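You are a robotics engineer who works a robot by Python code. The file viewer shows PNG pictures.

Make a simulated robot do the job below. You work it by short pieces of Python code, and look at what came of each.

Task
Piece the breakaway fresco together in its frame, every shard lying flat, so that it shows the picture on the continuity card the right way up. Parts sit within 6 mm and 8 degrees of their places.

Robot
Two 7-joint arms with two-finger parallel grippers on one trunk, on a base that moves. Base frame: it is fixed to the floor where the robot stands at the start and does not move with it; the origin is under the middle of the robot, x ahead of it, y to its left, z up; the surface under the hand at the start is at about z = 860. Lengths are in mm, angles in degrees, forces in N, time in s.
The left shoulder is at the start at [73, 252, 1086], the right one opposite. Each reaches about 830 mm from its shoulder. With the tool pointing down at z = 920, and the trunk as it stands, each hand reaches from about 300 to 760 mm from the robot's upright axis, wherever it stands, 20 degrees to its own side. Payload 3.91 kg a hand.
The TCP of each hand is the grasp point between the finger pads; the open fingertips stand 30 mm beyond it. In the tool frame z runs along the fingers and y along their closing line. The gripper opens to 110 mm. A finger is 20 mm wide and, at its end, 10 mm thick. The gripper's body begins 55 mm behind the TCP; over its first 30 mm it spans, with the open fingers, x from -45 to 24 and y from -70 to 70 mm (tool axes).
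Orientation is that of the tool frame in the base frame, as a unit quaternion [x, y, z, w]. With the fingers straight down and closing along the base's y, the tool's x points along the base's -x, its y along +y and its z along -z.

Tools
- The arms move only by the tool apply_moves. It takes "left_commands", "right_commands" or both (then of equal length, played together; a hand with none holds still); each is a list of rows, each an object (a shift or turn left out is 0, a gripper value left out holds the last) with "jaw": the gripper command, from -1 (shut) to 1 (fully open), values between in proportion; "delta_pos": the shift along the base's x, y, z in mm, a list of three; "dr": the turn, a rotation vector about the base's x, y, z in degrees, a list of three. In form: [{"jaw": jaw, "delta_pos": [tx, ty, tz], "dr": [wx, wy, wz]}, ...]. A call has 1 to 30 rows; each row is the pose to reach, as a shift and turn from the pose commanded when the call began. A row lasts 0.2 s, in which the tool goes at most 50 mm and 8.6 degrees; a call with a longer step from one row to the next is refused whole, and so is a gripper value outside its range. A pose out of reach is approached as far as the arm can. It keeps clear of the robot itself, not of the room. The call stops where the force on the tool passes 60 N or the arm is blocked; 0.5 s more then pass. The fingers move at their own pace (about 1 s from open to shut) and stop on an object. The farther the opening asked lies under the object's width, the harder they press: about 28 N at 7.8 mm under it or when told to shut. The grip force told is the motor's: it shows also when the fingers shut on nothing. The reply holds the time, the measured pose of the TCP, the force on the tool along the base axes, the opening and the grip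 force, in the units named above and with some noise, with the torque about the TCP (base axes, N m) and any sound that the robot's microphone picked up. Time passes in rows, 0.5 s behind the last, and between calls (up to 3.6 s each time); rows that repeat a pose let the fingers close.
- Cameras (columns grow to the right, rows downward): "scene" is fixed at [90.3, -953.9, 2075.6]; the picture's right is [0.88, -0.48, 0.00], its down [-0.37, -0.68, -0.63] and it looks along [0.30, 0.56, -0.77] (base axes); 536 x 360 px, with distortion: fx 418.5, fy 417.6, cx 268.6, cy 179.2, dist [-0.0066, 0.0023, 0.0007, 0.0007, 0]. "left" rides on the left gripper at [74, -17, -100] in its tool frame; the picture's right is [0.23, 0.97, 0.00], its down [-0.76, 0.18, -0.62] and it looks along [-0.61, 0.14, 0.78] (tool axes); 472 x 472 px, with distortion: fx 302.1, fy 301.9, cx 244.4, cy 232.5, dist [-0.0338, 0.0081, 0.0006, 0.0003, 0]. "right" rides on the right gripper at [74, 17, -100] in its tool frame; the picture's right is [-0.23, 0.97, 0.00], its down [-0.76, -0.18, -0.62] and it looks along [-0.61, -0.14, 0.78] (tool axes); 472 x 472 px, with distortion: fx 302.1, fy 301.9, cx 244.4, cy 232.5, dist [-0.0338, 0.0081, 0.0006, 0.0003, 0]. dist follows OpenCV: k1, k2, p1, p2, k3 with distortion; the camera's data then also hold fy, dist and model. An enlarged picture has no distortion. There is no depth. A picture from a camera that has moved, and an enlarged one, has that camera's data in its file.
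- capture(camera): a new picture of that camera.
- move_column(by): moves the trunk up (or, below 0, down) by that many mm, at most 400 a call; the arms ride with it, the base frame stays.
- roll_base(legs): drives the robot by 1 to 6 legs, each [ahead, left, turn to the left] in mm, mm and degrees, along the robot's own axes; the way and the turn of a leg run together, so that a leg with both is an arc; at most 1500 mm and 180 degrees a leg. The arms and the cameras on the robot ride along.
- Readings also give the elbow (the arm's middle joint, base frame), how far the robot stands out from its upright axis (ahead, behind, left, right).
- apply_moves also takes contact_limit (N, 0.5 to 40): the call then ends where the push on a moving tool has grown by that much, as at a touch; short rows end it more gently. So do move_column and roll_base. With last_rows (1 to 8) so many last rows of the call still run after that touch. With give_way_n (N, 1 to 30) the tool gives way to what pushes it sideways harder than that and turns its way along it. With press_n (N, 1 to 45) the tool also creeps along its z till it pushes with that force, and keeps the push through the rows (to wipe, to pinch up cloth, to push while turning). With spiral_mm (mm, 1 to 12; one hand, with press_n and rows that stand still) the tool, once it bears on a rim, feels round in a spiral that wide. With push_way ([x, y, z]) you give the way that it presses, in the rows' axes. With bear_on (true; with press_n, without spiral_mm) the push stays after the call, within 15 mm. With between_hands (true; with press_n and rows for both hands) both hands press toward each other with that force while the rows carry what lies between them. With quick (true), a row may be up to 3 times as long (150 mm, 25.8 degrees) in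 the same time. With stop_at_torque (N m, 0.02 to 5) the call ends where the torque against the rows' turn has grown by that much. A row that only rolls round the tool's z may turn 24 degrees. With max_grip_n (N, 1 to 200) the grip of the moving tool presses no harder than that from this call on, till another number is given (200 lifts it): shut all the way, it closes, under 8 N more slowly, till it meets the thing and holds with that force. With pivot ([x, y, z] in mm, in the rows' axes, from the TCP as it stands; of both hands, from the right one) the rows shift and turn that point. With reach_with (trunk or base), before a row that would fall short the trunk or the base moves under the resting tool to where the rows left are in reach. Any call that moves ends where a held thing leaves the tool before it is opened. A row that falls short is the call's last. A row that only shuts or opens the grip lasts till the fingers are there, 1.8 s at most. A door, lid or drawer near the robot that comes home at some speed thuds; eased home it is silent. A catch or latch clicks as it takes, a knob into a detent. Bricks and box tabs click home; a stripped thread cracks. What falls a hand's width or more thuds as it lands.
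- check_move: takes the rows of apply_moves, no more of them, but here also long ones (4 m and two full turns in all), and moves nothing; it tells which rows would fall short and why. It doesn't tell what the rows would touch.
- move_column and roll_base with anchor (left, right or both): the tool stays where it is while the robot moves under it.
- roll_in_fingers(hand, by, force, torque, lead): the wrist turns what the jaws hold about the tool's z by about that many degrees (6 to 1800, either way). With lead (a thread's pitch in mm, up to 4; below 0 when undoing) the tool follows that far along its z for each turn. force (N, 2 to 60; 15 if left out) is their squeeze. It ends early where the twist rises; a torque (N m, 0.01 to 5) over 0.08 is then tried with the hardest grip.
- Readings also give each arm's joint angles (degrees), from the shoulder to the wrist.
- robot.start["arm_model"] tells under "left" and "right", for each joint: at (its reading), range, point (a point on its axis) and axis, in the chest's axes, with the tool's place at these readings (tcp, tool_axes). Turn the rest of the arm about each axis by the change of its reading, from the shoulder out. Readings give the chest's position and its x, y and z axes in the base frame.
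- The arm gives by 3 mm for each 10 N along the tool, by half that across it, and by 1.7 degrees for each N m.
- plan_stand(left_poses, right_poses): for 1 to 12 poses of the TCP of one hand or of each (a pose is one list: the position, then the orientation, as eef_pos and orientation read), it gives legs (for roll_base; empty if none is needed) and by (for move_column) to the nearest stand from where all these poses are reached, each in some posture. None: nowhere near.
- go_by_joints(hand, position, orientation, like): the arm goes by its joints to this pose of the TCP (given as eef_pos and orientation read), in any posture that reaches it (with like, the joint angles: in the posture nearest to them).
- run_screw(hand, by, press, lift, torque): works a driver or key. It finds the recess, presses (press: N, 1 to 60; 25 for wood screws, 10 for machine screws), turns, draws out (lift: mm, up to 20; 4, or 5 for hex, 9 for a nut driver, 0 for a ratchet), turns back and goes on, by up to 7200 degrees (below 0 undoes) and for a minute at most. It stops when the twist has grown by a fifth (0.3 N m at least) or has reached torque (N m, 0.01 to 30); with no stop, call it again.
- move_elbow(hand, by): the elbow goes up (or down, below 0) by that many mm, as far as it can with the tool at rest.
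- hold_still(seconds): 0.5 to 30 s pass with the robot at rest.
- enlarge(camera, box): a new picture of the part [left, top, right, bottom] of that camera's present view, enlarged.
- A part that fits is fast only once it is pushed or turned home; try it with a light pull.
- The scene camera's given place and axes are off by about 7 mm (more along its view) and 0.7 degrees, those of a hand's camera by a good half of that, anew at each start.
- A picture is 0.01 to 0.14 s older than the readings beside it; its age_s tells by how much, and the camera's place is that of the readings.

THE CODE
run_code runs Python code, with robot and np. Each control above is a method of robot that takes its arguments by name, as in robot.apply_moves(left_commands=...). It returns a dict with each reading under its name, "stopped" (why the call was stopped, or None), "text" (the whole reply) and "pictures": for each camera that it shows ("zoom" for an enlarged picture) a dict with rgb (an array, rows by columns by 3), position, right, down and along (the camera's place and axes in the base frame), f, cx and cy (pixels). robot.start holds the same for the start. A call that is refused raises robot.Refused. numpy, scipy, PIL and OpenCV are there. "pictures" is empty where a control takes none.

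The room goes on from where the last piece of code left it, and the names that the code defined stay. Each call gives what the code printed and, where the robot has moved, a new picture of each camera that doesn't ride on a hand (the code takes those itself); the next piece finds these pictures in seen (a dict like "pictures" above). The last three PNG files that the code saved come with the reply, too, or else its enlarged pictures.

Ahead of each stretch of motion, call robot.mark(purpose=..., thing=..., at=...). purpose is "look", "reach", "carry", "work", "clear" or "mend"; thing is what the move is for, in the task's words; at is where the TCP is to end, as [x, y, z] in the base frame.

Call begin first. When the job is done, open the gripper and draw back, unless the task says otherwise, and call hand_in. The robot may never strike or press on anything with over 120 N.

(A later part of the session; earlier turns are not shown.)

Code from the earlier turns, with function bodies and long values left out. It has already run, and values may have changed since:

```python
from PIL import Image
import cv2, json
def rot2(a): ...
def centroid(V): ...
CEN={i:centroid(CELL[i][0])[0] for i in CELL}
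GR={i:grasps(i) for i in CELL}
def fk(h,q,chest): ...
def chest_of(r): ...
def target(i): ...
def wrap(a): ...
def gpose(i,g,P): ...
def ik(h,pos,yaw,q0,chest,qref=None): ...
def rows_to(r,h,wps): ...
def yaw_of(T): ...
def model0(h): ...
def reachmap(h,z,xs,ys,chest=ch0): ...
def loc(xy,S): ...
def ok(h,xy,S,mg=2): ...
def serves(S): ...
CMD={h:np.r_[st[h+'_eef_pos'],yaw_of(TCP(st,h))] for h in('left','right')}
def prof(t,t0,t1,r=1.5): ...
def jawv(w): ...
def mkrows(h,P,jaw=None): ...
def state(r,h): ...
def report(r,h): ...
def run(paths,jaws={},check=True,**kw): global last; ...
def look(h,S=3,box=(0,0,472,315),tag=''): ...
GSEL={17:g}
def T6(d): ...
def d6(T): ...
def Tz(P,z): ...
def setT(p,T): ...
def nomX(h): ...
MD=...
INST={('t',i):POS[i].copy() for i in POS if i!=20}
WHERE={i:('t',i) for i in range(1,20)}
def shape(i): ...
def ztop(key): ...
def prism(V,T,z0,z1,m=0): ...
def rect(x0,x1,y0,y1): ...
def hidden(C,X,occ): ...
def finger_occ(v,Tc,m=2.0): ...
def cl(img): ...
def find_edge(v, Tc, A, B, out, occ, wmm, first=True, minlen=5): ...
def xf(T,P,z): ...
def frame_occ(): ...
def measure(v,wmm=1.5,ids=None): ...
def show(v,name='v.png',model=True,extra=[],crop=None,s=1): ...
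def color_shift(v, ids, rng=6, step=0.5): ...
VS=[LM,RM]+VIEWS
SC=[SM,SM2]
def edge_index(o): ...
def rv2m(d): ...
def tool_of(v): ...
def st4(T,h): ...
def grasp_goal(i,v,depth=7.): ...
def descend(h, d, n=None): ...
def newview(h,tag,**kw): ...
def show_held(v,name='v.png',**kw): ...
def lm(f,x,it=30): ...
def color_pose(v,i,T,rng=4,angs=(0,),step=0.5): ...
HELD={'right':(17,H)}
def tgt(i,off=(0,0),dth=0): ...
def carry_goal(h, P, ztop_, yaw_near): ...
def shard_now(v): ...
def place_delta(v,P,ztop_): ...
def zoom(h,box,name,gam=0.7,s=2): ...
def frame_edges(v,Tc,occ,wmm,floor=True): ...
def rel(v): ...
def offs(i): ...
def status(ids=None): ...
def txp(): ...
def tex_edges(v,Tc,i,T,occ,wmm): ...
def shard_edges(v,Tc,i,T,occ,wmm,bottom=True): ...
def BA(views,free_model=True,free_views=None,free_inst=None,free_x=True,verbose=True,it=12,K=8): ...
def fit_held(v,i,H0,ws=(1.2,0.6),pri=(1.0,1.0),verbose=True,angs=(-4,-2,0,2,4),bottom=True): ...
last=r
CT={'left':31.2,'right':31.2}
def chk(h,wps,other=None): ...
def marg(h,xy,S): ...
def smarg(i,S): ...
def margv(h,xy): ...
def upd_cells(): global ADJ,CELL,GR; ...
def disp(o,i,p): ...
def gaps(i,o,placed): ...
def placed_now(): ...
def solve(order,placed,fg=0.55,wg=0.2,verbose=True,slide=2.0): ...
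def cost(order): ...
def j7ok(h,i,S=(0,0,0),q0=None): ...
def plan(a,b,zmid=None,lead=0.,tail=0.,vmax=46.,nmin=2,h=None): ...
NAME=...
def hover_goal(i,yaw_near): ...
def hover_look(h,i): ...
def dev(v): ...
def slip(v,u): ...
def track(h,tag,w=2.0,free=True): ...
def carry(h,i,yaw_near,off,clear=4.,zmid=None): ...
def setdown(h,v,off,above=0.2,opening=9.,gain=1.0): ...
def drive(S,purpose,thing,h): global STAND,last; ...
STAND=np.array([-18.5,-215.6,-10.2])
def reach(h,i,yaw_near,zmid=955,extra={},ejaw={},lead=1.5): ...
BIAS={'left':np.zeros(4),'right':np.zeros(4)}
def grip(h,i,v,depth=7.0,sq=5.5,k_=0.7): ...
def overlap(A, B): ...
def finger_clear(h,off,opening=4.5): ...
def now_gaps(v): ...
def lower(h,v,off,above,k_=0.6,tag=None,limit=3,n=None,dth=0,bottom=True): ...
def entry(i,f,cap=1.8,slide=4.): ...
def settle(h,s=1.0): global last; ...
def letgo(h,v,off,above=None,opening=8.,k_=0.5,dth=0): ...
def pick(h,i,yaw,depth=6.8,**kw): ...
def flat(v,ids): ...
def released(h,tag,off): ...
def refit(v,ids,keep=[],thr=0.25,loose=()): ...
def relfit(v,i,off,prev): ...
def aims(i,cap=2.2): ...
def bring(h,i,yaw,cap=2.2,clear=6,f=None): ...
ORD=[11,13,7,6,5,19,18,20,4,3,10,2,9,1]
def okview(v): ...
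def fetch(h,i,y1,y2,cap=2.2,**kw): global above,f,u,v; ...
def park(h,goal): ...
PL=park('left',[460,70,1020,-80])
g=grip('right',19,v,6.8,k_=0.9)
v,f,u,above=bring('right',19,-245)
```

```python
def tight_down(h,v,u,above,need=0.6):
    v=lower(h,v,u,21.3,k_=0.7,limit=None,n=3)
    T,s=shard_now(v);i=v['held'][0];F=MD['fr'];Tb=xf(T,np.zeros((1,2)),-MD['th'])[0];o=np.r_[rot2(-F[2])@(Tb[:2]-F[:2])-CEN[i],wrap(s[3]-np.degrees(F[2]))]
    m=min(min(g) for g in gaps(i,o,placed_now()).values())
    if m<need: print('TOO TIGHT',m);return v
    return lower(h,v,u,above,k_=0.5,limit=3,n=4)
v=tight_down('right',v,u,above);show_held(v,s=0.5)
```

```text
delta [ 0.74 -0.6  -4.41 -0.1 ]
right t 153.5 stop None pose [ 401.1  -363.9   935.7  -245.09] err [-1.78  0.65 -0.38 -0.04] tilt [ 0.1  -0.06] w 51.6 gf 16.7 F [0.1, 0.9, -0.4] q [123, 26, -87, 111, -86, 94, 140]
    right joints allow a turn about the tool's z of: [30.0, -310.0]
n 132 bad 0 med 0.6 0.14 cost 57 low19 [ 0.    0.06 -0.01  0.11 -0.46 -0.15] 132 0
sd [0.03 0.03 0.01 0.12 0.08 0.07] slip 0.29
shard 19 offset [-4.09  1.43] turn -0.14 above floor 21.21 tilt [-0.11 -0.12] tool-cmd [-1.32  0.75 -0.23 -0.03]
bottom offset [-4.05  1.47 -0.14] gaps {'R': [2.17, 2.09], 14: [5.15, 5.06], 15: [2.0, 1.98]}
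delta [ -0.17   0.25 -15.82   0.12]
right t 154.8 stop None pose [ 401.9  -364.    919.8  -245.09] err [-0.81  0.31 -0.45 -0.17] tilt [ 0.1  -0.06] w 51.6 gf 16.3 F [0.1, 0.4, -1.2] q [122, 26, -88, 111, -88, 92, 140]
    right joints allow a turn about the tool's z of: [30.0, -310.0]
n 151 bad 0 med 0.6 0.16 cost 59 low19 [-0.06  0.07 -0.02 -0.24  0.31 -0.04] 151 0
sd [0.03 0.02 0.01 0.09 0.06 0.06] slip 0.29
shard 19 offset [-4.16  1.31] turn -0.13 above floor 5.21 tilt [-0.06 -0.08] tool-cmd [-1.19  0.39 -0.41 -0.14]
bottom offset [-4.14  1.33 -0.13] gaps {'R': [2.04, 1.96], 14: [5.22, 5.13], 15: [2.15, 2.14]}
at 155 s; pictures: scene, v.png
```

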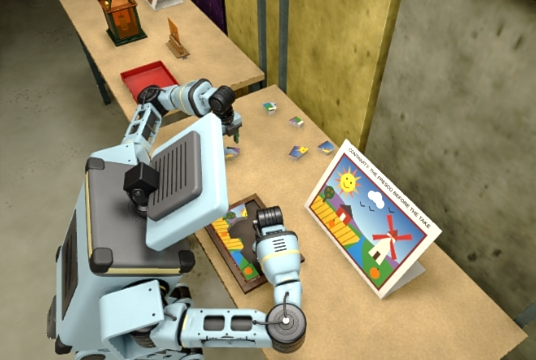

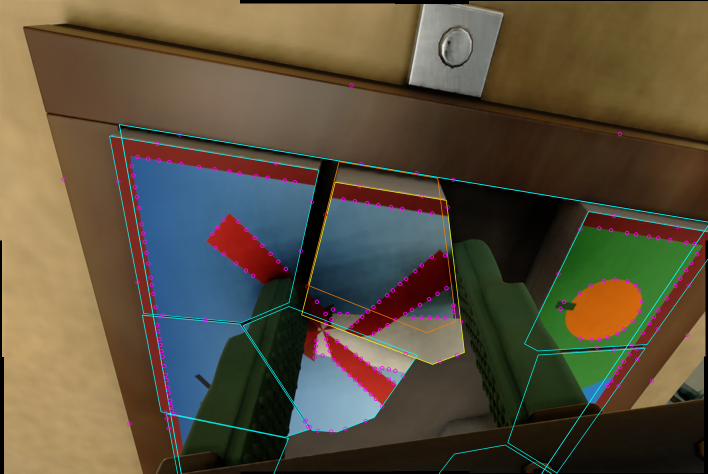

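```python
v=letgo('right',v,(0.45,0.6),5.4,k_=0.3);show(v,s=0.5);status()
print(finger_clear.__name__,[ (g['edge'],g['sc']) for g in GR[18][:4]])
```

```text
delta [ 4.27 -0.34  0.07  0.08]
right t 156.5 stop None pose [ 405.6  -363.5   919.5  -244.68] err [-1.37  1.15 -0.82  0.16] tilt [ 0. -0.] w 59.6 gf 0.1 F [0.7, -0.5, -0.1] q [122, 26, -88, 110, -88, 92, 139]
    right joints allow a turn about the tool's z of: [30.0, -310.0]
shard 15 moved [-0.07  0.23] -0.06
shard 17 moved [-0.14  0.43] -0.29
n 194 bad 1 med 0.68 0.15 cost 93 rel19 [ 0.06  0.17 -0.02  0.3   0.2   0.14] 194 1
dev [-1.43  0.79 -0.96  0.18]
19 [0.27 0.95 0.13] colour 0.088 gaps {'R': [1.61, 1.68], 14: [0.68, 0.8], 15: [1.28, 1.51]}
19 n 50 tilt [-0.29  0.23] turn 0.08 shift [ 0.06 -0.16  0.31] res 0.17
{5: [-0.18, 1.23, -0.35], 6: [-0.48, 0.51, -0.05], 7: [-1.51, 0.38, 0.07], 8: [-0.39, 0.59, -0.03], 11: [-0.56, 0.39, -0.08], 12: [0.47, 0.04, -0.14], 13: [-0.65, 0.0, -0.17], 14: [-0.18, 0.34, -0.03], 15: [0.35, 1.21, -0.13], 16: [-1.61, -0.25, 0.05], 17: [-0.33, -0.13, -0.53], 19: [0.27, 0.95, 0.13]}
finger_clear [(10, np.float64(5.6)), (11, np.float64(3.3)), (8, np.float64(3.1)), (5, np.float64(1.6))]
at 157 s; pictures: scene, v.png
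```

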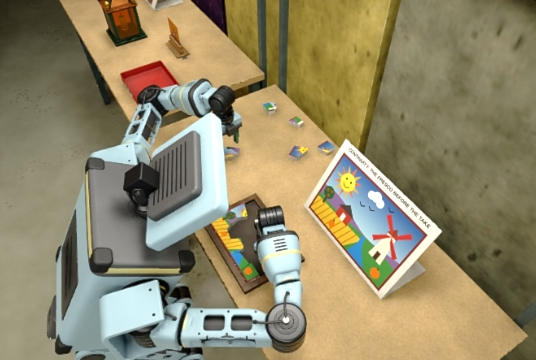

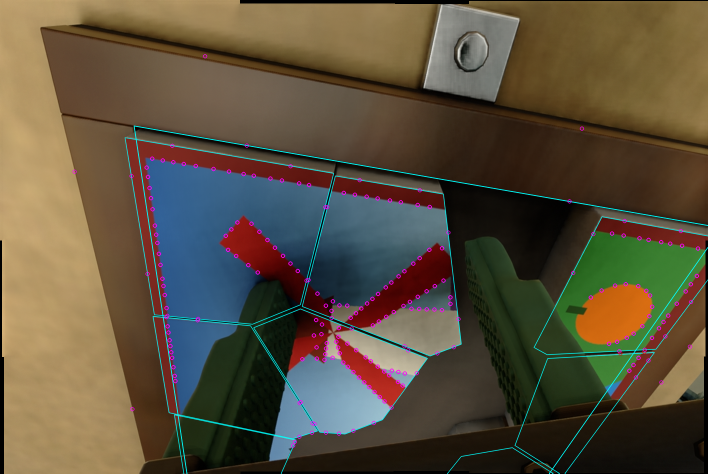

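```python
BIAS['right']=np.array([-1.0,0.4,-0.3,0]);upd_cells()
pl=placed_now();pl[16]=np.array([0.4,-0.3,0]);R,_=solve(ORD,pl,fg=0.25,slide=4);print({i:R[i]['f'].round(1).tolist() for i in R})
GSEL[18]=GR[18][0];print(GSEL[18]['edge'])
g=pick('right',18,-258)
if g:
    f=R[18]['f'];u,c=entry(18,f,2.2,5);print(f,u,c,gaps(18,np.r_[f,0],placed_now()),finger_clear('right',f))
    v=carry('right',18,-243,u,clear=6)
    if v: now_gaps(v);show_held(v,s=0.5)
```

```text
18:0.93 20:1.51 4:1.90 3:1.01 10:1.00 2:1.28 9:1.08 1:1.32
{18: [-0.7, 0.7], 20: [0.1, 0.4], 4: [-1.0, 0.4], 3: [-0.2, 0.6], 10: [-0.6, 0.1], 2: [0.1, 0.6], 9: [-0.0, 1.0], 1: [-0.3, 0.8]}
10
rows 7
right t 158.4 stop None pose [ 382.7  -522.5   934.9  -257.34] err [-0.35  1.38  0.13  0.18] tilt [0.14 0.18] w 71.5 gf 0.1 F [0.7, 0.6, -1.1] q [124, 53, -86, 118, -86, 94, 133]
    right joints allow a turn about the tool's z of: [40.0, -300.0]
colour shift [0.6 0.4] 0.071
n 6745 bad 12 med 0.47 0.18 cost 3020 {'g': '0.54±0.01', 'W': '279.39±0.16', 'H': '184.38±0.11', 'iw': '279.61±0.16', 'ih': '184.88±0.11', 'rim': '20.04±0.02', 'ztab': '859.91±0.28', 'th': '19.85±0.03', 'zrim': '879.15±0.27', 'zfl': '867.97±0.27', 'th_': '184.44±0.11', 'tw': '279.52±0.16', 'ox': '0.08±0.01', 'oy': '-0.06±0.01'} fr [ 383.59 -259.86] 3.12
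XE [[-0.17, -0.15, -0.38, 73.49, -19.63, -99.67], [-0.19, -0.01, -0.31, 73.9, 14.39, -97.23]] fing 4.1

[-0.04 -0.13  0.01  0.5   0.66 -0.24] 77 0
dev [-0.88  0.75  0.37  0.17] delta [ 1.010e+00 -3.700e-01 -3.037e+01 -1.000e-02]
right t 160.5 stop None pose [ 382.3  -523.8   903.6  -257.34] err [-1.76  0.45 -0.8   0.19] tilt [0.14 0.18] w 50.9 gf 16.4 F [-0.1, 0.0, 0.2] q [120, 53, -88, 119, -90, 91, 133]
    right joints allow a turn about the tool's z of: [40.0, -300.0]
held 18 n 76 edge res [2.4 0.6 2.1 0.2 0.2 0.9 0.8 1.3] tex 0.17 change [-0.08 -0.13  0.   -0.88 -0.38  0.28] depth 6.29 xy [-6.01 -5.6 ] tilt [-0.27 -0.1 ]
true depth 7.49 expected w 51.7 grasp pt in tool [-0.02 -0.05]
[-0.7283134   0.65252059] [ 4.2716866 -0.8726326] 1.0772575060559775 {5: [0.26, 0.45], 13: [0.47, 0.48], 8: [0.85, 0.86], 11: [0.82, 0.88]} {(1, 5): np.float64(-11.6), (1, 11): np.float64(-8.7)}
rows 11
right t 163.2 stop None pose [ 348.4  -228.3   937.3  -242.52] err [-1.93 -1.37 -0.09  0.04] tilt [0.12 0.2 ] w 50.9 gf 16.4 F [-0.7, -0.1, 0.6] q [125, 5, -87, 108, -85, 91, 156]
    right joints allow a turn about the tool's z of: [30.0, -320.0]
n 270 bad 2 med 1.03 0.19 cost 180 over18 [ 0.01 -0.06  0.04 -0.46 -1.58  0.77] 270 2
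sd [0.01 0.02 0.01 0.07 0.04 0.03] slip 0.11
shard 18 offset [ 3.57 -0.95] turn -0.0 above floor 25.04 tilt [-0.13  0.03] tool-cmd [-0.73 -0.22 -0.85 -0.  ]
bottom offset [ 3.62 -0.97 -0.  ] gaps {5: [0.71, 0.9], 13: [1.29, 1.3], 8: [4.32, 4.33], 11: [5.38, 5.44]}
at 163 s; pictures: scene, b.png, v.png
```

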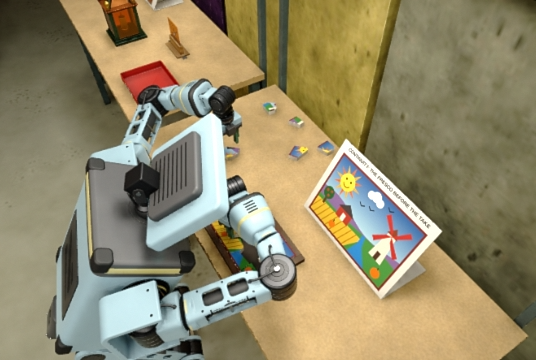

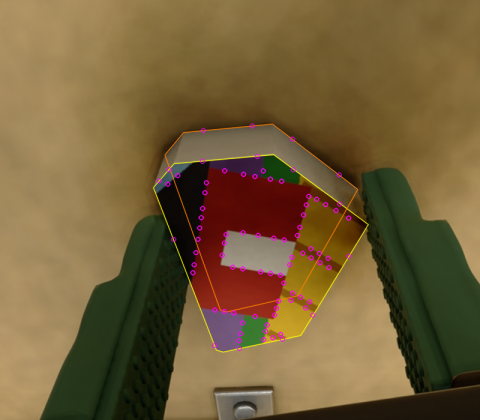

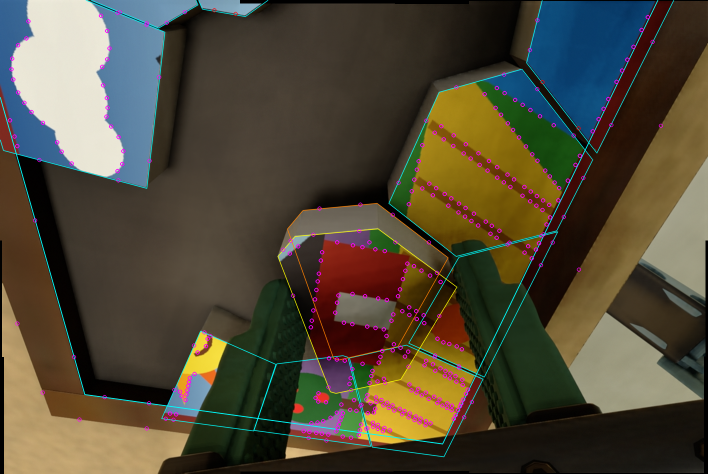

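```python
def seps(i,o,pl=None):
    pl=placed_now() if pl is None else pl;P=lambda j,o:(shape(j)[0])@rot2(np.radians(o[2])).T+CEN[j]+o[:2]
    A=P(i,np.array(o,float));out={}
    for j in pl:
        if j!=i and np.linalg.norm(CEN[j]-CEN[i])<100:
            s=overlap(A,P(j,pl[j]))
            if s<6: out[j]=round(float(s),2)
    for l,s in(('T',MD['ih']/2-A[:,0].max()),('B',MD['ih']/2+A[:,0].min()),('L',MD['iw']/2-A[:,1].max()),('R',MD['iw']/2+A[:,1].min())):
        if s<6: out[l]=round(float(s),2)
    return out
def entry(i,f,cap=2.2,slide=6.):
    pl=placed_now();S={j:(shape(j)[0])@rot2(np.radians(pl[j][2])).T+CEN[j]+pl[j][:2] for j in pl if np.linalg.norm(CEN[j]-CEN[i])<100};A0=shape(i)[0]+CEN[i]
    def sc(u):
        A=A0+u;m=min([overlap(A,Q) for Q in S.values()]+[MD['ih']/2-abs(A[:,0]).max(),MD['iw']/2-abs(A[:,1]).max()]);return min(m,cap)-0.08*np.linalg.norm(u-f),m
    b=np.array(f,float)
    for st_,rg in((1.0,slide),(0.25,1.0),(0.07,0.28)):
        o=np.arange(-rg,rg+.001,st_);U=b+np.stack(np.meshgrid(o,o),-1).reshape(-1,2);b=max(U,key=lambda u:sc(u)[0])
    return b,sc(b)[1]
u,c=entry(18,f,1.9);print(u,c,seps(18,np.r_[u,0]))
above=7.49+1.1
v=tight_down('right',v,u,above,need=-1) if c<1.7 else lower('right',v,u,above,k_=0.7,limit=3,n=5)
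show_held(v,s=0.5)
```

```text
[ 4.8816866  -0.27747941] 1.9039015534324757 {5: 1.9, 8: 4.3, 13: 1.94}
delta [  1.42   0.32 -16.84   0.  ]
right t 164.6 stop None pose [ 349.3  -225.9   919.3  -242.52] err [-2.45  0.72 -1.25  0.04] tilt [0.08 0.35] w 50.9 gf 16.6 F [0.1, 0.7, -1.0] q [124, 5, -89, 108, -87, 90, 155]
    right joints allow a turn about the tool's z of: [20.0, -320.0]
n 225 bad 3 med 1.05 0.18 cost 191 low18 [-0.08  0.07  0.03  1.23 -1.26 -0.73] 225 3
sd [0.02 0.02 0.01 0.06 0.04 0.03] slip 0.2
shard 18 offset [ 4.98 -0.28] turn 0.01 above floor 8.54 tilt [-0.08  0.03] tool-cmd [-0.76  0.21 -0.52  0.  ]
bottom offset [ 5.   -0.29  0.01] gaps {5: [1.92, 2.12], 13: [0.37, 0.38], 8: [4.37, 4.39], 11: [6.62, 6.69]}
at 165 s; pictures: scene, v.png
```

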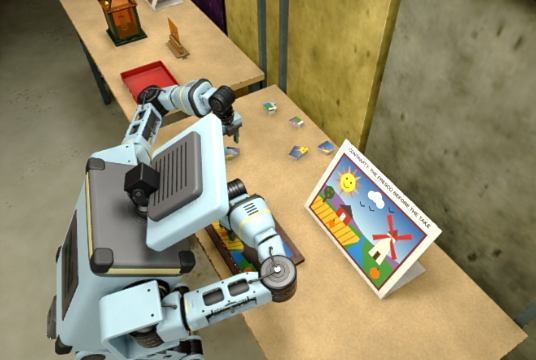

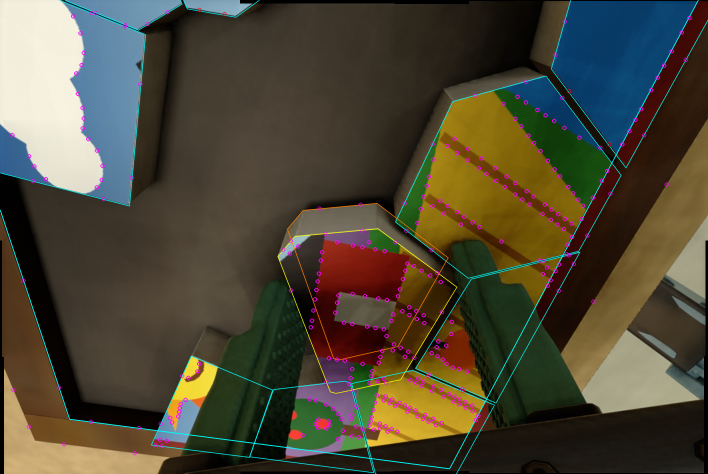

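```python
def letgo_via(h,v,vias,above,opening=8.,k_=0.3):
    i=HELD[h][0];T,s=shard_now(v);P=[];a=np.zeros(4)
    for off in vias:
        d=place_delta(v,tgt(i,off),MD['zfl']+MD['th']+above);d[:2]+=T[:2,2]*MD['th']*0.5;d+=(dev(v)-BIAS[h])*k_
        n=2 if np.linalg.norm((d-a)[:3])<2.5 else 4;P+=[CMD[h]+a+(d-a)*u for u in prof(np.arange(1,n+1.),0,n,1)];a=d;print('delta',d.round(2))
    n=len(P);P=np.array(P+[P[-1]]*3);robot.mark(purpose='carry',thing=NAME[i],at=P[-1,:3].tolist());w=last[h+'_width']+opening
    if run({h:P},{h:[None]*(n+1)+[w,w]}) is None: return
    return released(h,f'rel{i}',vias[-1])
v=letgo_via('right',v,[(-0.9,-0.6),(-0.9,0.35)],8.5);show(v,s=0.5);status()
```

```text
delta [-5.79 -0.69 -0.1  -0.  ]
delta [-5.85  0.25 -0.1  -0.  ]
right t 166.7 stop None pose [ 346.3  -226.5   920.7  -242.52] err [ 0.4  -0.14  0.25  0.04] tilt [0.12 0.2 ] w 58.9 gf 0.2 F [0.1, 0.4, 0.0] q [124, 5, -89, 108, -87, 90, 156]
    right joints allow a turn about the tool's z of: [10.0, -320.0]
shard 5 moved [-0.44 -0.82] 0.23
shard 11 moved [0.1  0.18] -0.22
n 314 bad 2 med 1.02 0.15 cost 192 rel18 [-0.01 -0.02  0.06 -0.85 -0.4   1.4 ] 314 2
dev [ 0.36  0.81 -1.15 -0.02]
18 [0.59 0.93 0.04] colour 0.112 gaps {5: [2.08, 2.16], 13: [-0.04, -0.03], 8: [1.21, 1.24], 11: [1.89, 2.1]}
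18 n 73 tilt [-0.19  0.03] turn -0.0 shift [ 0.02 -0.19  0.31] res 0.14
{5: [-0.62, 0.38, -0.1], 6: [-0.46, 0.5, -0.04], 7: [-1.49, 0.39, 0.08], 8: [-0.37, 0.59, -0.03], 11: [-0.43, 0.49, -0.23], 12: [0.5, 0.01, -0.17], 13: [-0.62, 0.0, -0.18], 14: [-0.14, 0.35, -0.03], 15: [0.38, 1.2, -0.12], 16: [-1.53, -0.25, 0.16], 17: [-0.29, -0.14, -0.44], 18: [0.59, 0.93, 0.04], 19: [0.31, 0.95, 0.14]}
at 167 s; pictures: scene, v.png
```

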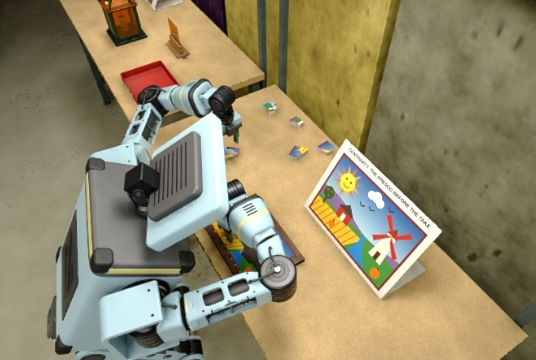

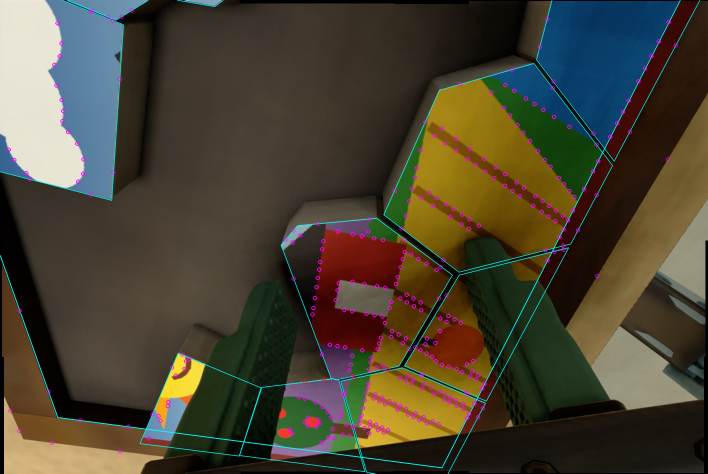

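```python
pl=placed_now();solve(ORD,{**pl,16:np.array([0.4,-0.3,0])},fg=0.3,slide=3)
p2={**pl,16:np.array([0.4,-0.3,0]),18:np.array([-1.0,0.3,0])};solve(ORD,p2,fg=0.3,slide=3)
p3={**p2,15:np.array([0.3,0.3,0])};solve(ORD,p3,fg=0.3,slide=3)
def wpoly(j): return xf(Tz(INST[WHERE[j]],0),shape(j)[0],0)[:,:2]
def block(p,w=0.6): return rect(-10,10,-10-w/2,10+w/2)@rot2(np.radians(p[3])).T+p[:2]
def bsep(p): return {j:round(overlap(block(p),wpoly(j)),1) for j in placed_now() if overlap(block(p),wpoly(j))<4.5}
def edge_of(j,l):
    V=wpoly(j);lab=shape(j)[1];e=lab.index(l);a,b=V[e],V[(e+1)%len(V)];d=(b-a)/np.linalg.norm(b-a);return a,b,np.array([d[1],-d[0]])
def touch(j,c,dr,yaw):
    # block centre, coming along dr on the line through c, as it first touches shard j
    for s in np.arange(-70,0,0.05):
        p=np.r_[c+dr*s,0,yaw]
        if overlap(block(p),wpoly(j))<=0: return p
y0=CMD['right'][3];F3=rot2(MD['fr'][2])
a,b,n=edge_of(18,10);d18=F3@np.array([-0.96,-0.28]);t18=touch(18,centroid(wpoly(18))[0],d18,y0);print(t18,bsep(t18))
y1=-215.;d16=F3@np.array([1.,0]);a,b,n=edge_of(16,20);print(np.degrees(np.arctan2(n[1],n[0])));y1=np.degrees(np.arctan2(n[1],n[0]))-360
t16=touch(16,centroid(wpoly(16))[0],d16,y1);print(t16,bsep(t16))
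a,b,n=edge_of(15,20);d15=F3@np.array([0,-1.]);t15=touch(15,(a+b)/2+d15*5+[-3,0],d15,y1);print(a,b,centroid(wpoly(15))[0],t15,bsep(t15))
im=np.full((700,1000,3),255,np.uint8);px=lambda P:(np.c_[(-110-P[:,1])*3.2,(490-P[:,0])*3.2]).astype(np.int32)
for j in pl: cv2.polylines(im,[px(wpoly(j))],True,(0,0,0))
for t in(t18,t16,t15): cv2.polylines(im,[px(block(t))],True,(255,0,0))
Image.fromarray(im).save('v.png')
```

```text
20:1.06 4:1.90 3:1.12 10:0.61 2:1.29 9:1.13 1:1.10
20:1.54 4:1.90 3:1.00 10:0.98 2:1.29 9:1.08 1:1.10
20:1.68 4:1.90 3:1.20 10:1.37 2:1.29 9:1.33 1:1.10
[ 377.78519501 -206.94348735    0.         -242.55833051] {18: np.float64(-0.0)}
171.13921980839424
[ 415.1400649  -259.89338832    0.         -188.86078019] {16: np.float64(-0.0)}
[ 412.68452538 -285.80193021] [ 401.62267721 -287.09344914] [ 409.62164802 -320.40605483] [ 403.48682692 -274.21584959    0.         -188.86078019] {12: np.float64(2.1), 15: np.float64(-0.0)}
at 167 s; pictures: v.png
```

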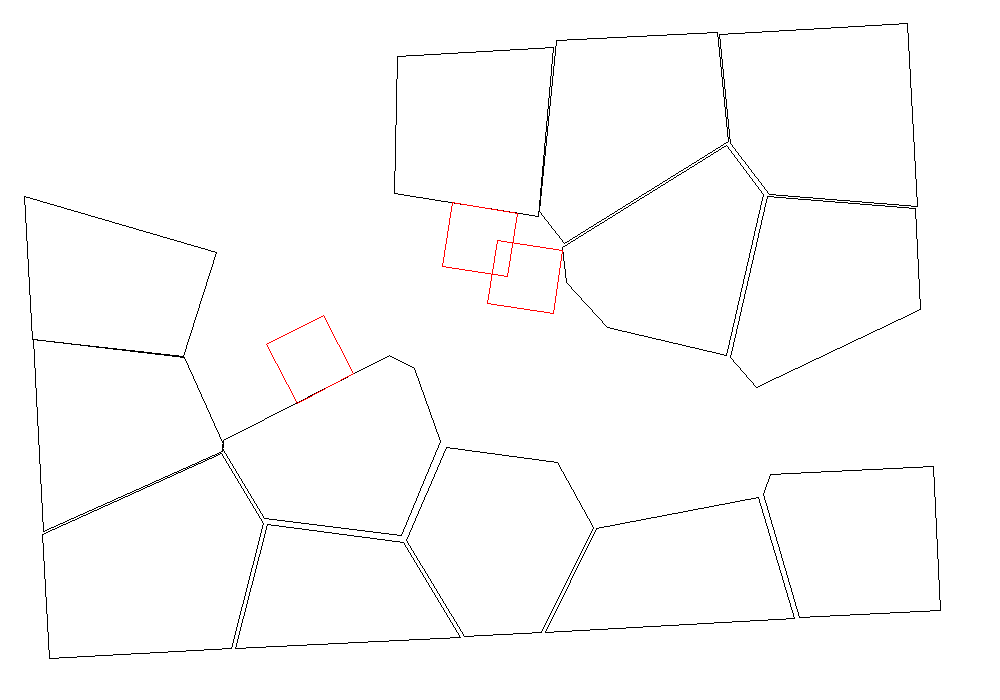

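```python
h='right';BIAS[h]=np.array([-0.3,0.4,-0.6,0]);zp=MD['zfl']+MD['th']-6+CT[h]
def at(t,dr,s,z=None): return np.r_[t[:2]+dr*s,zp if z is None else z,t[3]]-BIAS[h]
a=CMD[h].copy();zu=a[2]+6;s0=at(t18,d18,-5.5,zu);up=a+[0,0,6,0]
P=np.array([a+[0,0,4,0],up+(s0-up)*.1,up+(s0-up)*.45,up+(s0-up)*.85,s0,at(t18,d18,-5.5,zu-6),at(t18,d18,-5,zp+1),at(t18,d18,-3),at(t18,d18,-0.5),at(t18,d18,1.0),at(t18,d18,1.8)])
robot.mark(purpose='work',thing=NAME[18]+', pressed home',at=P[-1,:3].tolist())
r=run({h:P},{h:[None]+[0.6]*(len(P)-1)})
def check(h,tag,loose):
    v=newview(h,tag);prev=[u for u in VS if u['hand']==h][-1];v['Tc'][:3,3]+=0.5*(tool_of(prev)[:3,3]-prev['T'][:3,3])
    ids=[j for j in placed_now()];d,e,n=color_shift(v,[j for j in ids if j not in loose],rng=3,step=0.25)
    if n>300 and e<0.2: v['Tc'][:2,3]-=d
    v['skip']=tuple(loose);measure(v,1.0);BA([v],False,[v],[],False,verbose=0,K=20);v['skip']=()
    for j in loose:
        k=WHERE[j];T,e=color_pose(v,j,Tz(INST[k],ztop(k)),rng=3,angs=(-1,0,1),step=0.25)
        if e<0.2:
            k2=('f',j,len(VS)+0.7);INST[k2]=np.r_[T[:2,3],np.arctan2(T[1,0],T[0,0])];WHERE[j]=k2;v['where'][j]=k2
    refit(v,[j for j in ids if j not in loose],[WHERE[j] for j in loose]);VS.append(v);print('dev',dev(v).round(2));status();return v
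v=check(h,'push18',[18]);show(v,s=0.5)
```

```text
right t 169.1 stop None pose [ 376.8  -207.    912.1  -242.67] err [ 0.41  0.94 -1.52 -0.12] tilt [0.12 0.2 ] w 0.0 gf 19.0 F [0.5, 1.2, 0.4] q [123, 1, -90, 100, -88, 90, 151]
    right joints allow a turn about the tool's z of: [20.0, -320.0]
shard 5 moved [-0.51 -0.1 ] -0.06
shard 7 moved [-0.4  -0.12] -0.01
shard 8 moved [-0.21 -0.19] -0.04
shard 11 moved [-0.33 -0.18] 0.16
shard 16 moved [-0.26 -0.16] 0.09
n 304 bad 1 med 0.94 0.15 cost 169 push18 [ 0.15  0.06 -0.03  0.44  0.43 -0.39] 304 1
dev [ 0.24  0.35 -1.14 -0.09]
{5: [-1.16, 0.27, -0.17], 6: [-0.46, 0.5, -0.04], 7: [-1.9, 0.3, 0.09], 8: [-0.61, 0.37, -0.07], 11: [-0.78, 0.28, -0.05], 12: [0.5, 0.01, -0.17], 13: [-0.62, 0.0, -0.18], 14: [-0.14, 0.35, -0.03], 15: [0.38, 1.2, -0.12], 16: [-1.85, -0.44, 0.24], 17: [-0.29, -0.14, -0.44], 18: [0.15, 0.75, 0.03], 19: [0.31, 0.95, 0.14]}
at 169 s; pictures: scene, v.png
```

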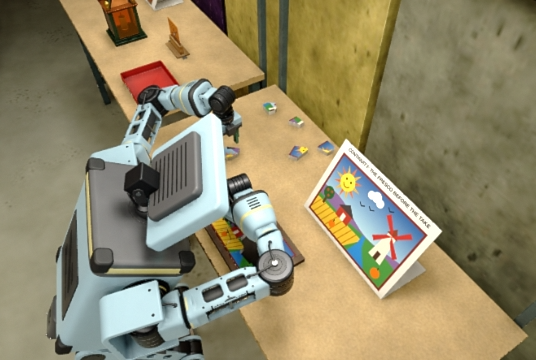

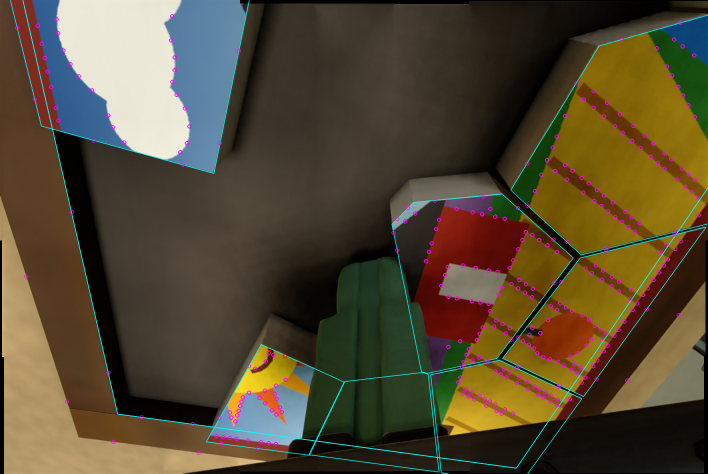

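```python
prev=VS[-2]
for j in(5,7,8,11,16): WHERE[j]=prev['where'][j];v['where'][j]=WHERE[j]
measure(v,0.8);BA([v],False,[v],[WHERE[18]],False,verbose=2);status([18]);print(dev(v).round(2))
a=CMD[h].copy();p1=a+np.r_[d18*1.5,0,0];BIAS[h]=np.array([-0.2,0.4,-0.8,0])
s0=at(t16,d16,-6);mid=np.r_[404,-228,s0[2],(p1[3]+s0[3])/2]
us=prof(np.arange(1,9.),0,8,1.2)[:,None];way=(1-us)**2*p1+2*us*(1-us)*mid+us**2*s0
print([bsep(p) for p in way],np.abs(np.diff(np.vstack([p1,way])[:,3])).max())
P=np.array([a+(p1-a)*.6,p1,*way,at(t16,d16,-2.5),at(t16,d16,0),at(t16,d16,1.7),at(t16,d16,2.7)])
robot.mark(purpose='work',thing=NAME[16]+', pressed home',at=P[-1,:3].tolist())
if all(min(list(bsep(p).values())+[9])>0.5 for p in way[1:]):
    r=run({h:P})
def refit(v,ids,keep=[],thr=0.45,loose=()):
    old={};measure(v,0.9)
    for l in ids:
        if sum(o['key']==WHERE[l] for o in v['obs'])>14 or l in loose:
            k2=('f',l,len(VS)+0.0001*np.random.randint(1,9999));old[l]=WHERE[l];INST[k2]=INST[old[l]].copy();v['where'][l]=k2
    new=[v['where'][l] for l in old]
    for w in(1.3,0.8):
        measure(v,w);BA([v],False,[v],keep+new,False,verbose=0,tight=[v['where'][l] for l in old if l not in loose],K=30)
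    cnt={l:sum(o['key']==v['where'][l] for o in v['obs']) for l in old};D={l:INST[v['where'][l]]-INST[old[l]] for l in old}
    ok_=[l for l in old if cnt[l]>14];com=np.median([D[l][:2] for l in ok_]+[np.zeros(2)],0)
    for l,ko in old.items():
        dd=D[l]
        if np.hypot(*(dd[:2]-com))+25*abs(dd[2])>(0.3 if l in loose else thr) and cnt[l]>10: WHERE[l]=v['where'][l];print('shard',l,'moved',(dd[:2]-com).round(2),np.degrees(dd[2]).round(2))
        else: v['where'][l]=ko
    mv=[WHERE[l] for l in old if WHERE[l]!=old[l]];measure(v,0.7);BA([v],False,[v],keep+mv,False,verbose=2,tight=mv)
if r:
    v=check(h,'push16',[16,18]);show(v,s=0.5)
```

```text
n 307 bad 3 med 1.35 0.16 cost 195 push18 [ 0.03 -0.03 -0.09  0.5  -0.11 -0.31] 307 3
{18: [0.62, 0.91, 0.1]}
[ 0.74  0.55 -1.22 -0.03]
[{18: np.float64(-1.8)}, {18: np.float64(0.8)}, {18: np.float64(2.6)}, {}, {}, {}, {}, {}] 7.896698576448927
right t 172.2 stop None pose [ 417.7  -259.3   912.6  -189.06] err [-0.34  0.85 -1.22 -0.2 ] tilt [0.24 0.1 ] w 0.0 gf 19.0 F [-2.0, -0.1, -0.7] q [122, 8, -89, 98, -89, 91, 89]
    right joints allow a turn about the tool's z of: [80.0, -260.0]
n 232 bad 3 med 1.36 0.17 cost 181 push16 [ 0.   -0.05  0.06  0.05  0.26 -0.28] 232 3
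dev [-0.33  0.58 -0.94 -0.26]
{5: [-0.62, 0.38, -0.1], 6: [-0.46, 0.5, -0.04], 7: [-1.49, 0.39, 0.08], 8: [-0.37, 0.59, -0.03], 11: [-0.43, 0.49, -0.23], 12: [0.5, 0.01, -0.17], 13: [-0.62, 0.0, -0.18], 14: [-0.14, 0.35, -0.03], 15: [0.38, 1.2, -0.12], 16: [0.66, -0.66, -0.14], 17: [-0.29, -0.14, -0.44], 18: [0.62, 0.91, 0.1], 19: [0.31, 0.95, 0.14]}
at 172 s; pictures: scene, v.png
```

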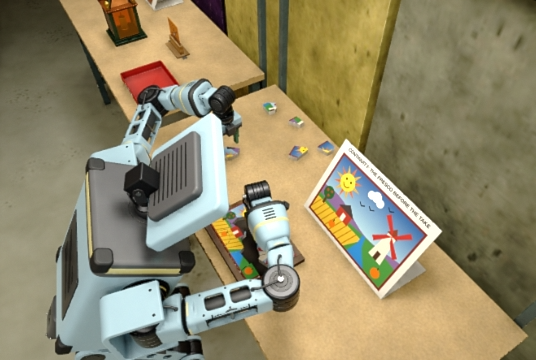

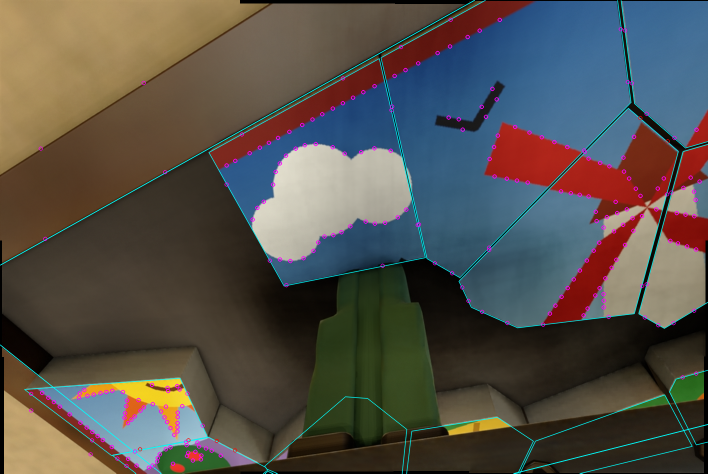

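```python
def block(p,w=-1.0): return rect(-10,10,-10-w/2,10+w/2)@rot2(np.radians(p[3])).T+p[:2]
a_,b_,n=edge_of(15,20);y2=np.degrees(np.arctan2(n[1],n[0]))-270;t15=touch(15,(a_+b_)/2+[-6,0],d15,y2);print(t15,bsep(t15),bsep(t15+np.r_[d15*1.2,0,0]))
a=CMD[h].copy();BIAS[h]=np.array([-0.3,0.6,-0.8,-0.1]);s0=at(t15,d15,-4.5);mid=np.r_[402,-260,s0[2],(a[3]+s0[3])/2]
us=prof(np.arange(1,5.),0,4,1.0)[:,None];way=(1-us)**2*a+2*us*(1-us)*mid+us**2*s0;print([bsep(p) for p in way])
e=at(t15,d15,1.2);P=np.array([*way,at(t15,d15,-1.5),at(t15,d15,0.3),e,e]);robot.mark(purpose='work',thing=NAME[15]+', pressed home',at=P[-1,:3].tolist())
r=run({h:P})
if r:
    v=check(h,'push15',[15,19]);show(v,s=0.5)
```

```text
[ 400.67461236 -277.66073516    0.         -173.34061837] {12: np.float64(2.1), 15: np.float64(-0.0)} {12: np.float64(2.1), 15: np.float64(-1.2)}
[{16: np.float64(3.6)}, {}, {}, {15: np.float64(3.8)}]
right t 173.8 stop None pose [ 402.6  -279.3   913.3  -173.35] err [ 1.56  0.16 -0.52 -0.11] tilt [0.22 0.13] w 0.0 gf 18.8 F [-0.2, -0.6, -0.6] q [122, 12, -88, 104, -89, 91, 75]
    right joints allow a turn about the tool's z of: [100.0, -240.0]
shard 18 moved [-1.29 -0.67] -0.08
n 369 bad 5 med 1.32 0.18 cost 249 push15 [ 0.07  0.08 -0.01 -0.71 -0.23  0.33] 369 5
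dev [ 0.83  0.3  -0.86 -0.1 ]
{5: [-0.62, 0.38, -0.1], 6: [-0.46, 0.5, -0.04], 7: [-1.49, 0.39, 0.08], 8: [-0.37, 0.59, -0.03], 11: [-0.43, 0.49, -0.23], 12: [0.5, 0.01, -0.17], 13: [-0.62, 0.0, -0.18], 14: [-0.14, 0.35, -0.03], 15: [0.6, 0.01, -0.2], 16: [0.66, -0.66, -0.14], 17: [-0.29, -0.14, -0.44], 18: [-0.81, 0.27, 0.07], 19: [0.37, 0.86, 0.02]}
at 174 s; pictures: scene, v.png
```

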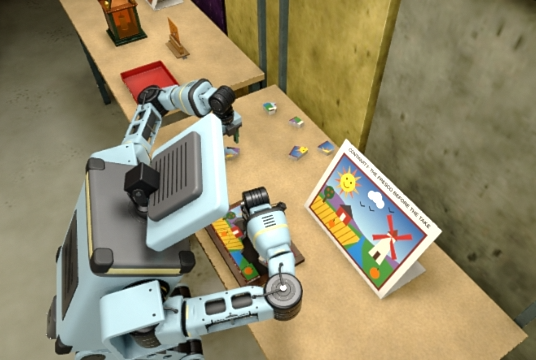

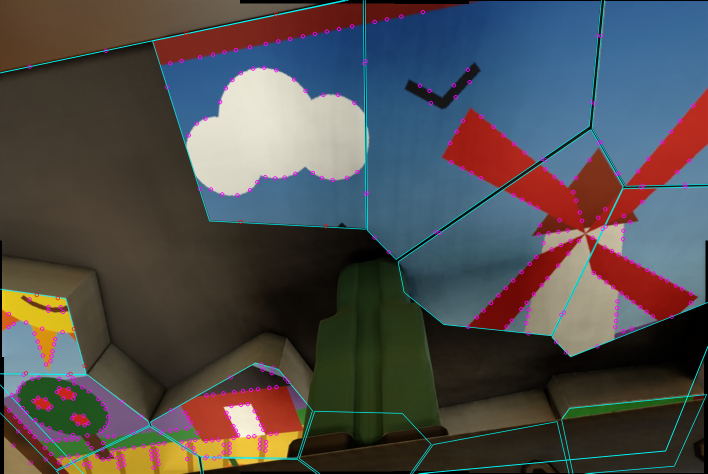

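```python
BA(VS+SC,verbose=1,it=6);upd_cells();pl=placed_now();status()
import itertools
res_=[]
for o in([10,9,20,4,3,2,1],[10,9,2,1,4,3,20],[10,9,4,20,3,2,1],[10,20,9,4,3,2,1],[10,4,3,20,9,2,1],[10,4,3,20,2,1,9],[20,4,3,10,2,9,1],[9,10,2,1,20,4,3],[4,3,10,20,2,9,1],[10,4,3,2,1,9,20]):
    print(solve(o,pl,fg=0.4,slide=3)[1])
```

```text
n 8462 bad 21 med 0.51 0.17 cost 3918 {'g': '0.53±0.00', 'W': '279.35±0.16', 'H': '184.35±0.11', 'iw': '279.65±0.16', 'ih': '184.88±0.11', 'rim': '20.04±0.02', 'ztab': '859.96±0.27', 'th': '19.85±0.03', 'zrim': '879.20±0.26', 'zfl': '868.03±0.26', 'th_': '184.40±0.11', 'tw': '279.49±0.16', 'ox': '0.08±0.01', 'oy': '-0.05±0.01'} fr [ 383.59 -259.85] 3.13
XE [[-0.17, -0.14, -0.39, 73.5, -19.65, -99.72], [-0.18, -0.01, -0.32, 73.89, 14.34, -97.23]] fing 4.1

{5: [-0.71, 0.34, -0.09], 6: [-0.51, 0.38, 0.02], 7: [-1.63, 0.39, 0.1], 8: [-0.49, 0.6, -0.01], 11: [-0.55, 0.45, -0.08], 12: [0.49, 0.04, -0.15], 13: [-0.73, 0.03, -0.16], 14: [-0.13, 0.32, -0.02], 15: [0.59, -0.01, -0.15], 16: [0.62, -0.69, -0.09], 17: [-0.29, -0.22, -0.39], 18: [-0.9, 0.25, 0.11], 19: [0.38, 0.83, 0.05]}
10:1.90 9:1.54 20:1.40 4:1.32 3:1.40 2:1.32 1:1.16
76.5181611208603
10:1.90 9:1.55 2:1.32 1:1.16 4:1.32 3:1.56 20:1.40
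76.59931183130071
10:1.90 9:1.54 4:1.32 20:1.40 3:1.40 2:1.32 1:1.16
76.5181611208603
10:1.90 20:1.40 9:1.40 4:1.32 3:1.31 2:1.32 1:1.16
76.14160565433244
10:1.90 4:1.32 3:1.56 20:1.40 9:1.55 2:1.32 1:1.16
76.61622321377943
10:1.90 4:1.32 3:1.56 20:1.40 2:1.32 1:1.16 9:1.53
76.57628694087035
20:1.72 4:1.90 3:1.32 10:1.35 2:1.32 9:1.40 1:1.16
76.70740837536458
9:1.54 10:1.90 2:1.32 1:1.16 20:1.40 4:1.32 3:1.40
76.51816112086031
4:1.90 3:1.55 10:1.49 20:1.40 2:1.32 9:1.55 1:1.16
77.08549328336935
10:1.90 4:1.32 3:1.56 2:1.32 1:1.16 9:1.53 20:1.40
76.59447411394552
at 174 s; pictures: none, as the robot has not moved
```

```python
ORD=[10,9,4,3,20,2,1]
def aims(i,cap=2.2):
    R,_=solve(ORD,placed_now(),fg=0.45,wg=0.3,slide=3);f=R[i]['f'];u,c=entry(i,f,cap);print('final',f.round(2),gaps(i,np.r_[f,0],placed_now()),'entry',u.round(2),round(c,2));return f,u
print([(g['edge'],g['sc']) for g in GR[10][:3]]);GSEL[10]=[g for g in GR[10] if g['edge']==20][0]
PR=park('right',[317,-611,1020,-185]);PR[:3,:2]+=np.array([[0,1.5],[0,1.5],[0,1.0]])
g=pick('left',10,-136,zmid=None,lead=0,extra={'right':PR})
```

```text
[(7, np.float64(6.7)), (20, np.float64(6.6)), (18, np.float64(5.8))]
rows 9
left t 176.8 stop None pose [ 492.    138.6   936.1  -136.21] err [-0.58 -1.55  1.29 -0.03] tilt [-0.17 -0.19] w 80.2 gf 0.0 F [0.1, -0.2, 0.0] q [113, 79, -75, 110, 92, -98, -95]
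    left joints allow a turn about the tool's z of: [70.0, -260.0] / right joints allow a turn about the tool's z of: [120.0, -220.0]
right t 176.8 stop None pose [ 317.   -610.2  1018.5  -184.81] err [ 0.    0.8  -1.5   0.19] tilt [-0.23  0.01] w 0.0 gf 18.6 F [0.9, 0.3, -0.3] q [130, 69, -77, 123, -75, 106, 51]
    left joints allow a turn about the tool's z of: [70.0, -260.0] / right joints allow a turn about the tool's z of: [120.0, -220.0]
colour shift [-0.2 -0.7] 0.043
n 8526 bad 22 med 0.5 0.17 cost 3968 {'g': '0.54±0.00', 'W': '279.33±0.16', 'H': '184.34±0.11', 'iw': '279.62±0.16', 'ih': '184.86±0.11', 'rim': '20.04±0.02', 'ztab': '859.98±0.26', 'th': '19.85±0.03', 'zrim': '879.22±0.26', 'zfl': '868.05±0.26', 'th_': '184.38±0.10', 'tw': '279.48±0.16', 'ox': '0.08±0.01', 'oy': '-0.05±0.01'} fr [ 383.59 -259.86] 3.13
XE [[-0.17, -0.14, -0.39, 73.52, -19.66, -99.72], [-0.18, -0.01, -0.32, 73.89, 14.34, -97.24]] fing 4.1

[ 0.02 -0.05 -0.03  0.69 -0.36 -0.05] 64 0
dev [-0.33 -0.81  1.34 -0.  ] delta [  0.     0.66 -30.72   0.09]
left t 178.9 stop None pose [ 492.4   140.2   905.1  -136.21] err [-0.18 -0.62  1.   -0.12] tilt [-0.28 -0.23] w 58.7 gf 16.4 F [0.0, 0.0, -0.3] q [110, 79, -76, 110, 89, -94, -95]
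    left joints allow a turn about the tool's z of: [70.0, -260.0]
held 10 n 64 edge res [0.7 0.2 0.3 2.6 0.9 0.4] tex 0.49 change [-0.   -0.03  0.02 -0.98 -0.72  0.82] depth 5.54 xy [ 3.99 -1.63] tilt [-0.33 -0.01]
true depth 6.75 expected w 59.7 grasp pt in tool [ 0.99 -0.05]
at 179 s; pictures: scene, b.png
```

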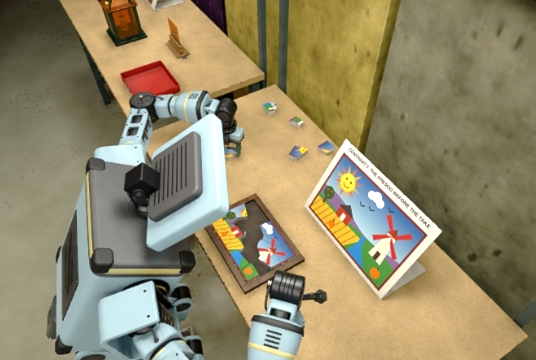

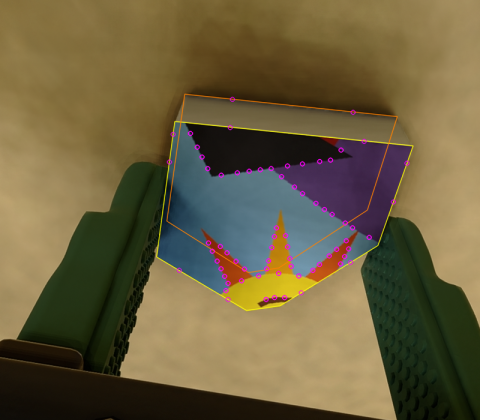

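```python
v,f,u,above=bring('left',10,20)
if okview(v): v=lower('left',v,u,above,k_=0.8,limit=3,n=5)
show_held(v,s=0.5)
```

```text
10:1.90 9:1.55 4:1.30 3:1.52 20:1.40 2:1.32 1:1.16
final [-1.48  0.16] {7: [1.26, 1.2], 13: [0.64, 0.73], 18: [0.56, 0.45]} entry [ 1.45 -2.02] 2.22
fingers {(1, 7): np.float64(-11.6), (1, 13): np.float64(-12.6)} depth 6.75 above 7.9
rows 23
left t 183.9 stop None pose [ 394.3 -199.   937.4   19.7] err [ 0.37 -1.49 -0.8  -0.06] tilt [ 0.13 -0.09] w 58.7 gf 16.4 F [-0.4, 0.1, -0.2] q [121, 31, -83, 121, 94, -96, 120]
    left joints allow a turn about the tool's z of: [290.0, -50.0]
n 336 bad 1 med 0.64 0.26 cost 185 over10 [-0.05  0.12  0.05 -0.35  0.37 -0.68] 336 1
sd [0.02 0.02 0.01 0.06 0.05 0.03] slip 0.38
shard 10 offset [ 1.96 -3.11] turn -0.11 above floor 25.74 tilt [0.31 0.19] tool-cmd [ 0.58 -1.02 -0.12 -0.11]
bottom offset [ 1.85 -3.17 -0.11] gaps {7: [3.23, 3.11], 13: [4.95, 4.98], 18: [2.31, 2.08]}
delta [ -0.03   0.86 -17.98   0.1 ]
left t 185.5 stop None pose [ 393.3 -199.3  920.4   19.7] err [-0.59 -2.65  0.18 -0.16] tilt [ 0.13 -0.09] w 58.7 gf 16.3 F [-0.9, -0.2, -0.7] q [120, 31, -85, 121, 92, -94, 120]
    left joints allow a turn about the tool's z of: [290.0, -50.0]
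n 295 bad 1 med 0.71 0.28 cost 180 low10 [-0.07  0.19  0.1  -0.49  1.12  0.98] 295 1
sd [0.02 0.02 0.01 0.05 0.04 0.03] slip 0.38
shard 10 offset [ 0.84 -2.59] turn -0.16 above floor 7.08 tilt [0.38 0.19] tool-cmd [-0.51 -1.43 -0.8  -0.26]
bottom offset [ 0.71 -2.65 -0.16] gaps {7: [3.17, 3.01], 13: [4.06, 4.07], 18: [1.5, 1.22]}
at 185 s; pictures: scene, v.png
```

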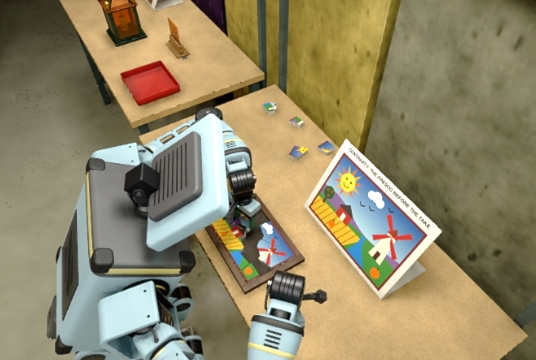

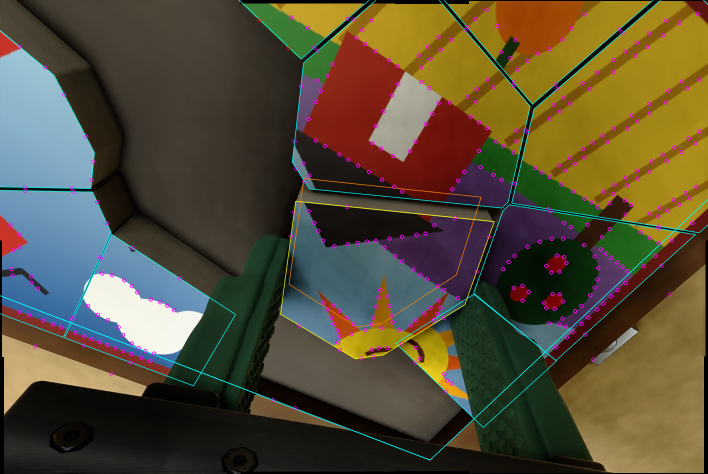

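```python
v=letgo('left',v,(-1.45,0.25),7.9,k_=0.3);show(v,s=0.5);status()
j7ok('left',9,STAND)
```

```text
delta [-2.54  2.54  0.58  0.11]
left t 187.2 stop None pose [ 392.3 -195.7  921.5   19.7] err [ 0.94 -1.58  0.7  -0.27] tilt [ 0.13 -0.09] w 66.9 gf 0.0 F [-0.2, -0.3, 0.2] q [120, 32, -85, 122, 92, -94, 120]
    left joints allow a turn about the tool's z of: [290.0, -50.0]
n 377 bad 2 med 0.8 0.34 cost 297 rel10 [-0.03  0.18  0.13  0.57  1.38  0.45] 377 2
dev [-0.06 -0.48  0.25 -0.41]
10 [-2.03  0.26  0.44] colour 0.073 gaps {7: [1.24, 1.44], 13: [0.32, 0.64], 18: [-0.16, 0.19]}
10 n 64 tilt [-0.04  0.09] turn 0.01 shift [ 0.06  0.04 -0.11] res 0.57
{5: [-0.71, 0.34, -0.09], 6: [-0.51, 0.38, 0.02], 7: [-1.63, 0.39, 0.1], 8: [-0.48, 0.6, -0.01], 10: [-2.03, 0.26, 0.44], 11: [-0.55, 0.45, -0.08], 12: [0.49, 0.04, -0.15], 13: [-0.73, 0.02, -0.16], 14: [-0.13, 0.32, -0.02], 15: [0.59, -0.01, -0.15], 16: [0.62, -0.69, -0.1], 17: [-0.28, -0.22, -0.39], 18: [-0.9, 0.25, 0.11], 19: [0.38, 0.83, 0.05]}
9
  left
  now
  20.0
  g0(sc6.7,e15,vert,w60.6) -127->42 J7 -120,149
  g0(sc6.7,e15,vert,w60.6) 53->-138 J7 60,-31
  g1(sc6.7,e20,vert,w44.8) -50->-241 J7 -43,-134
  g1(sc6.7,e20,vert,w44.8) 130->-61 J7 137,46
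  g2(sc5.4,e18,vert,w59.3) -149->20 J7 -142,127
  g2(sc5.4,e18,vert,w59.3) 31->-160 J7 38,-53
  g3(sc4.0,e1,vert,w50.2) -11->-202 J7 -4,-95
at 187 s; pictures: scene, v.png
```

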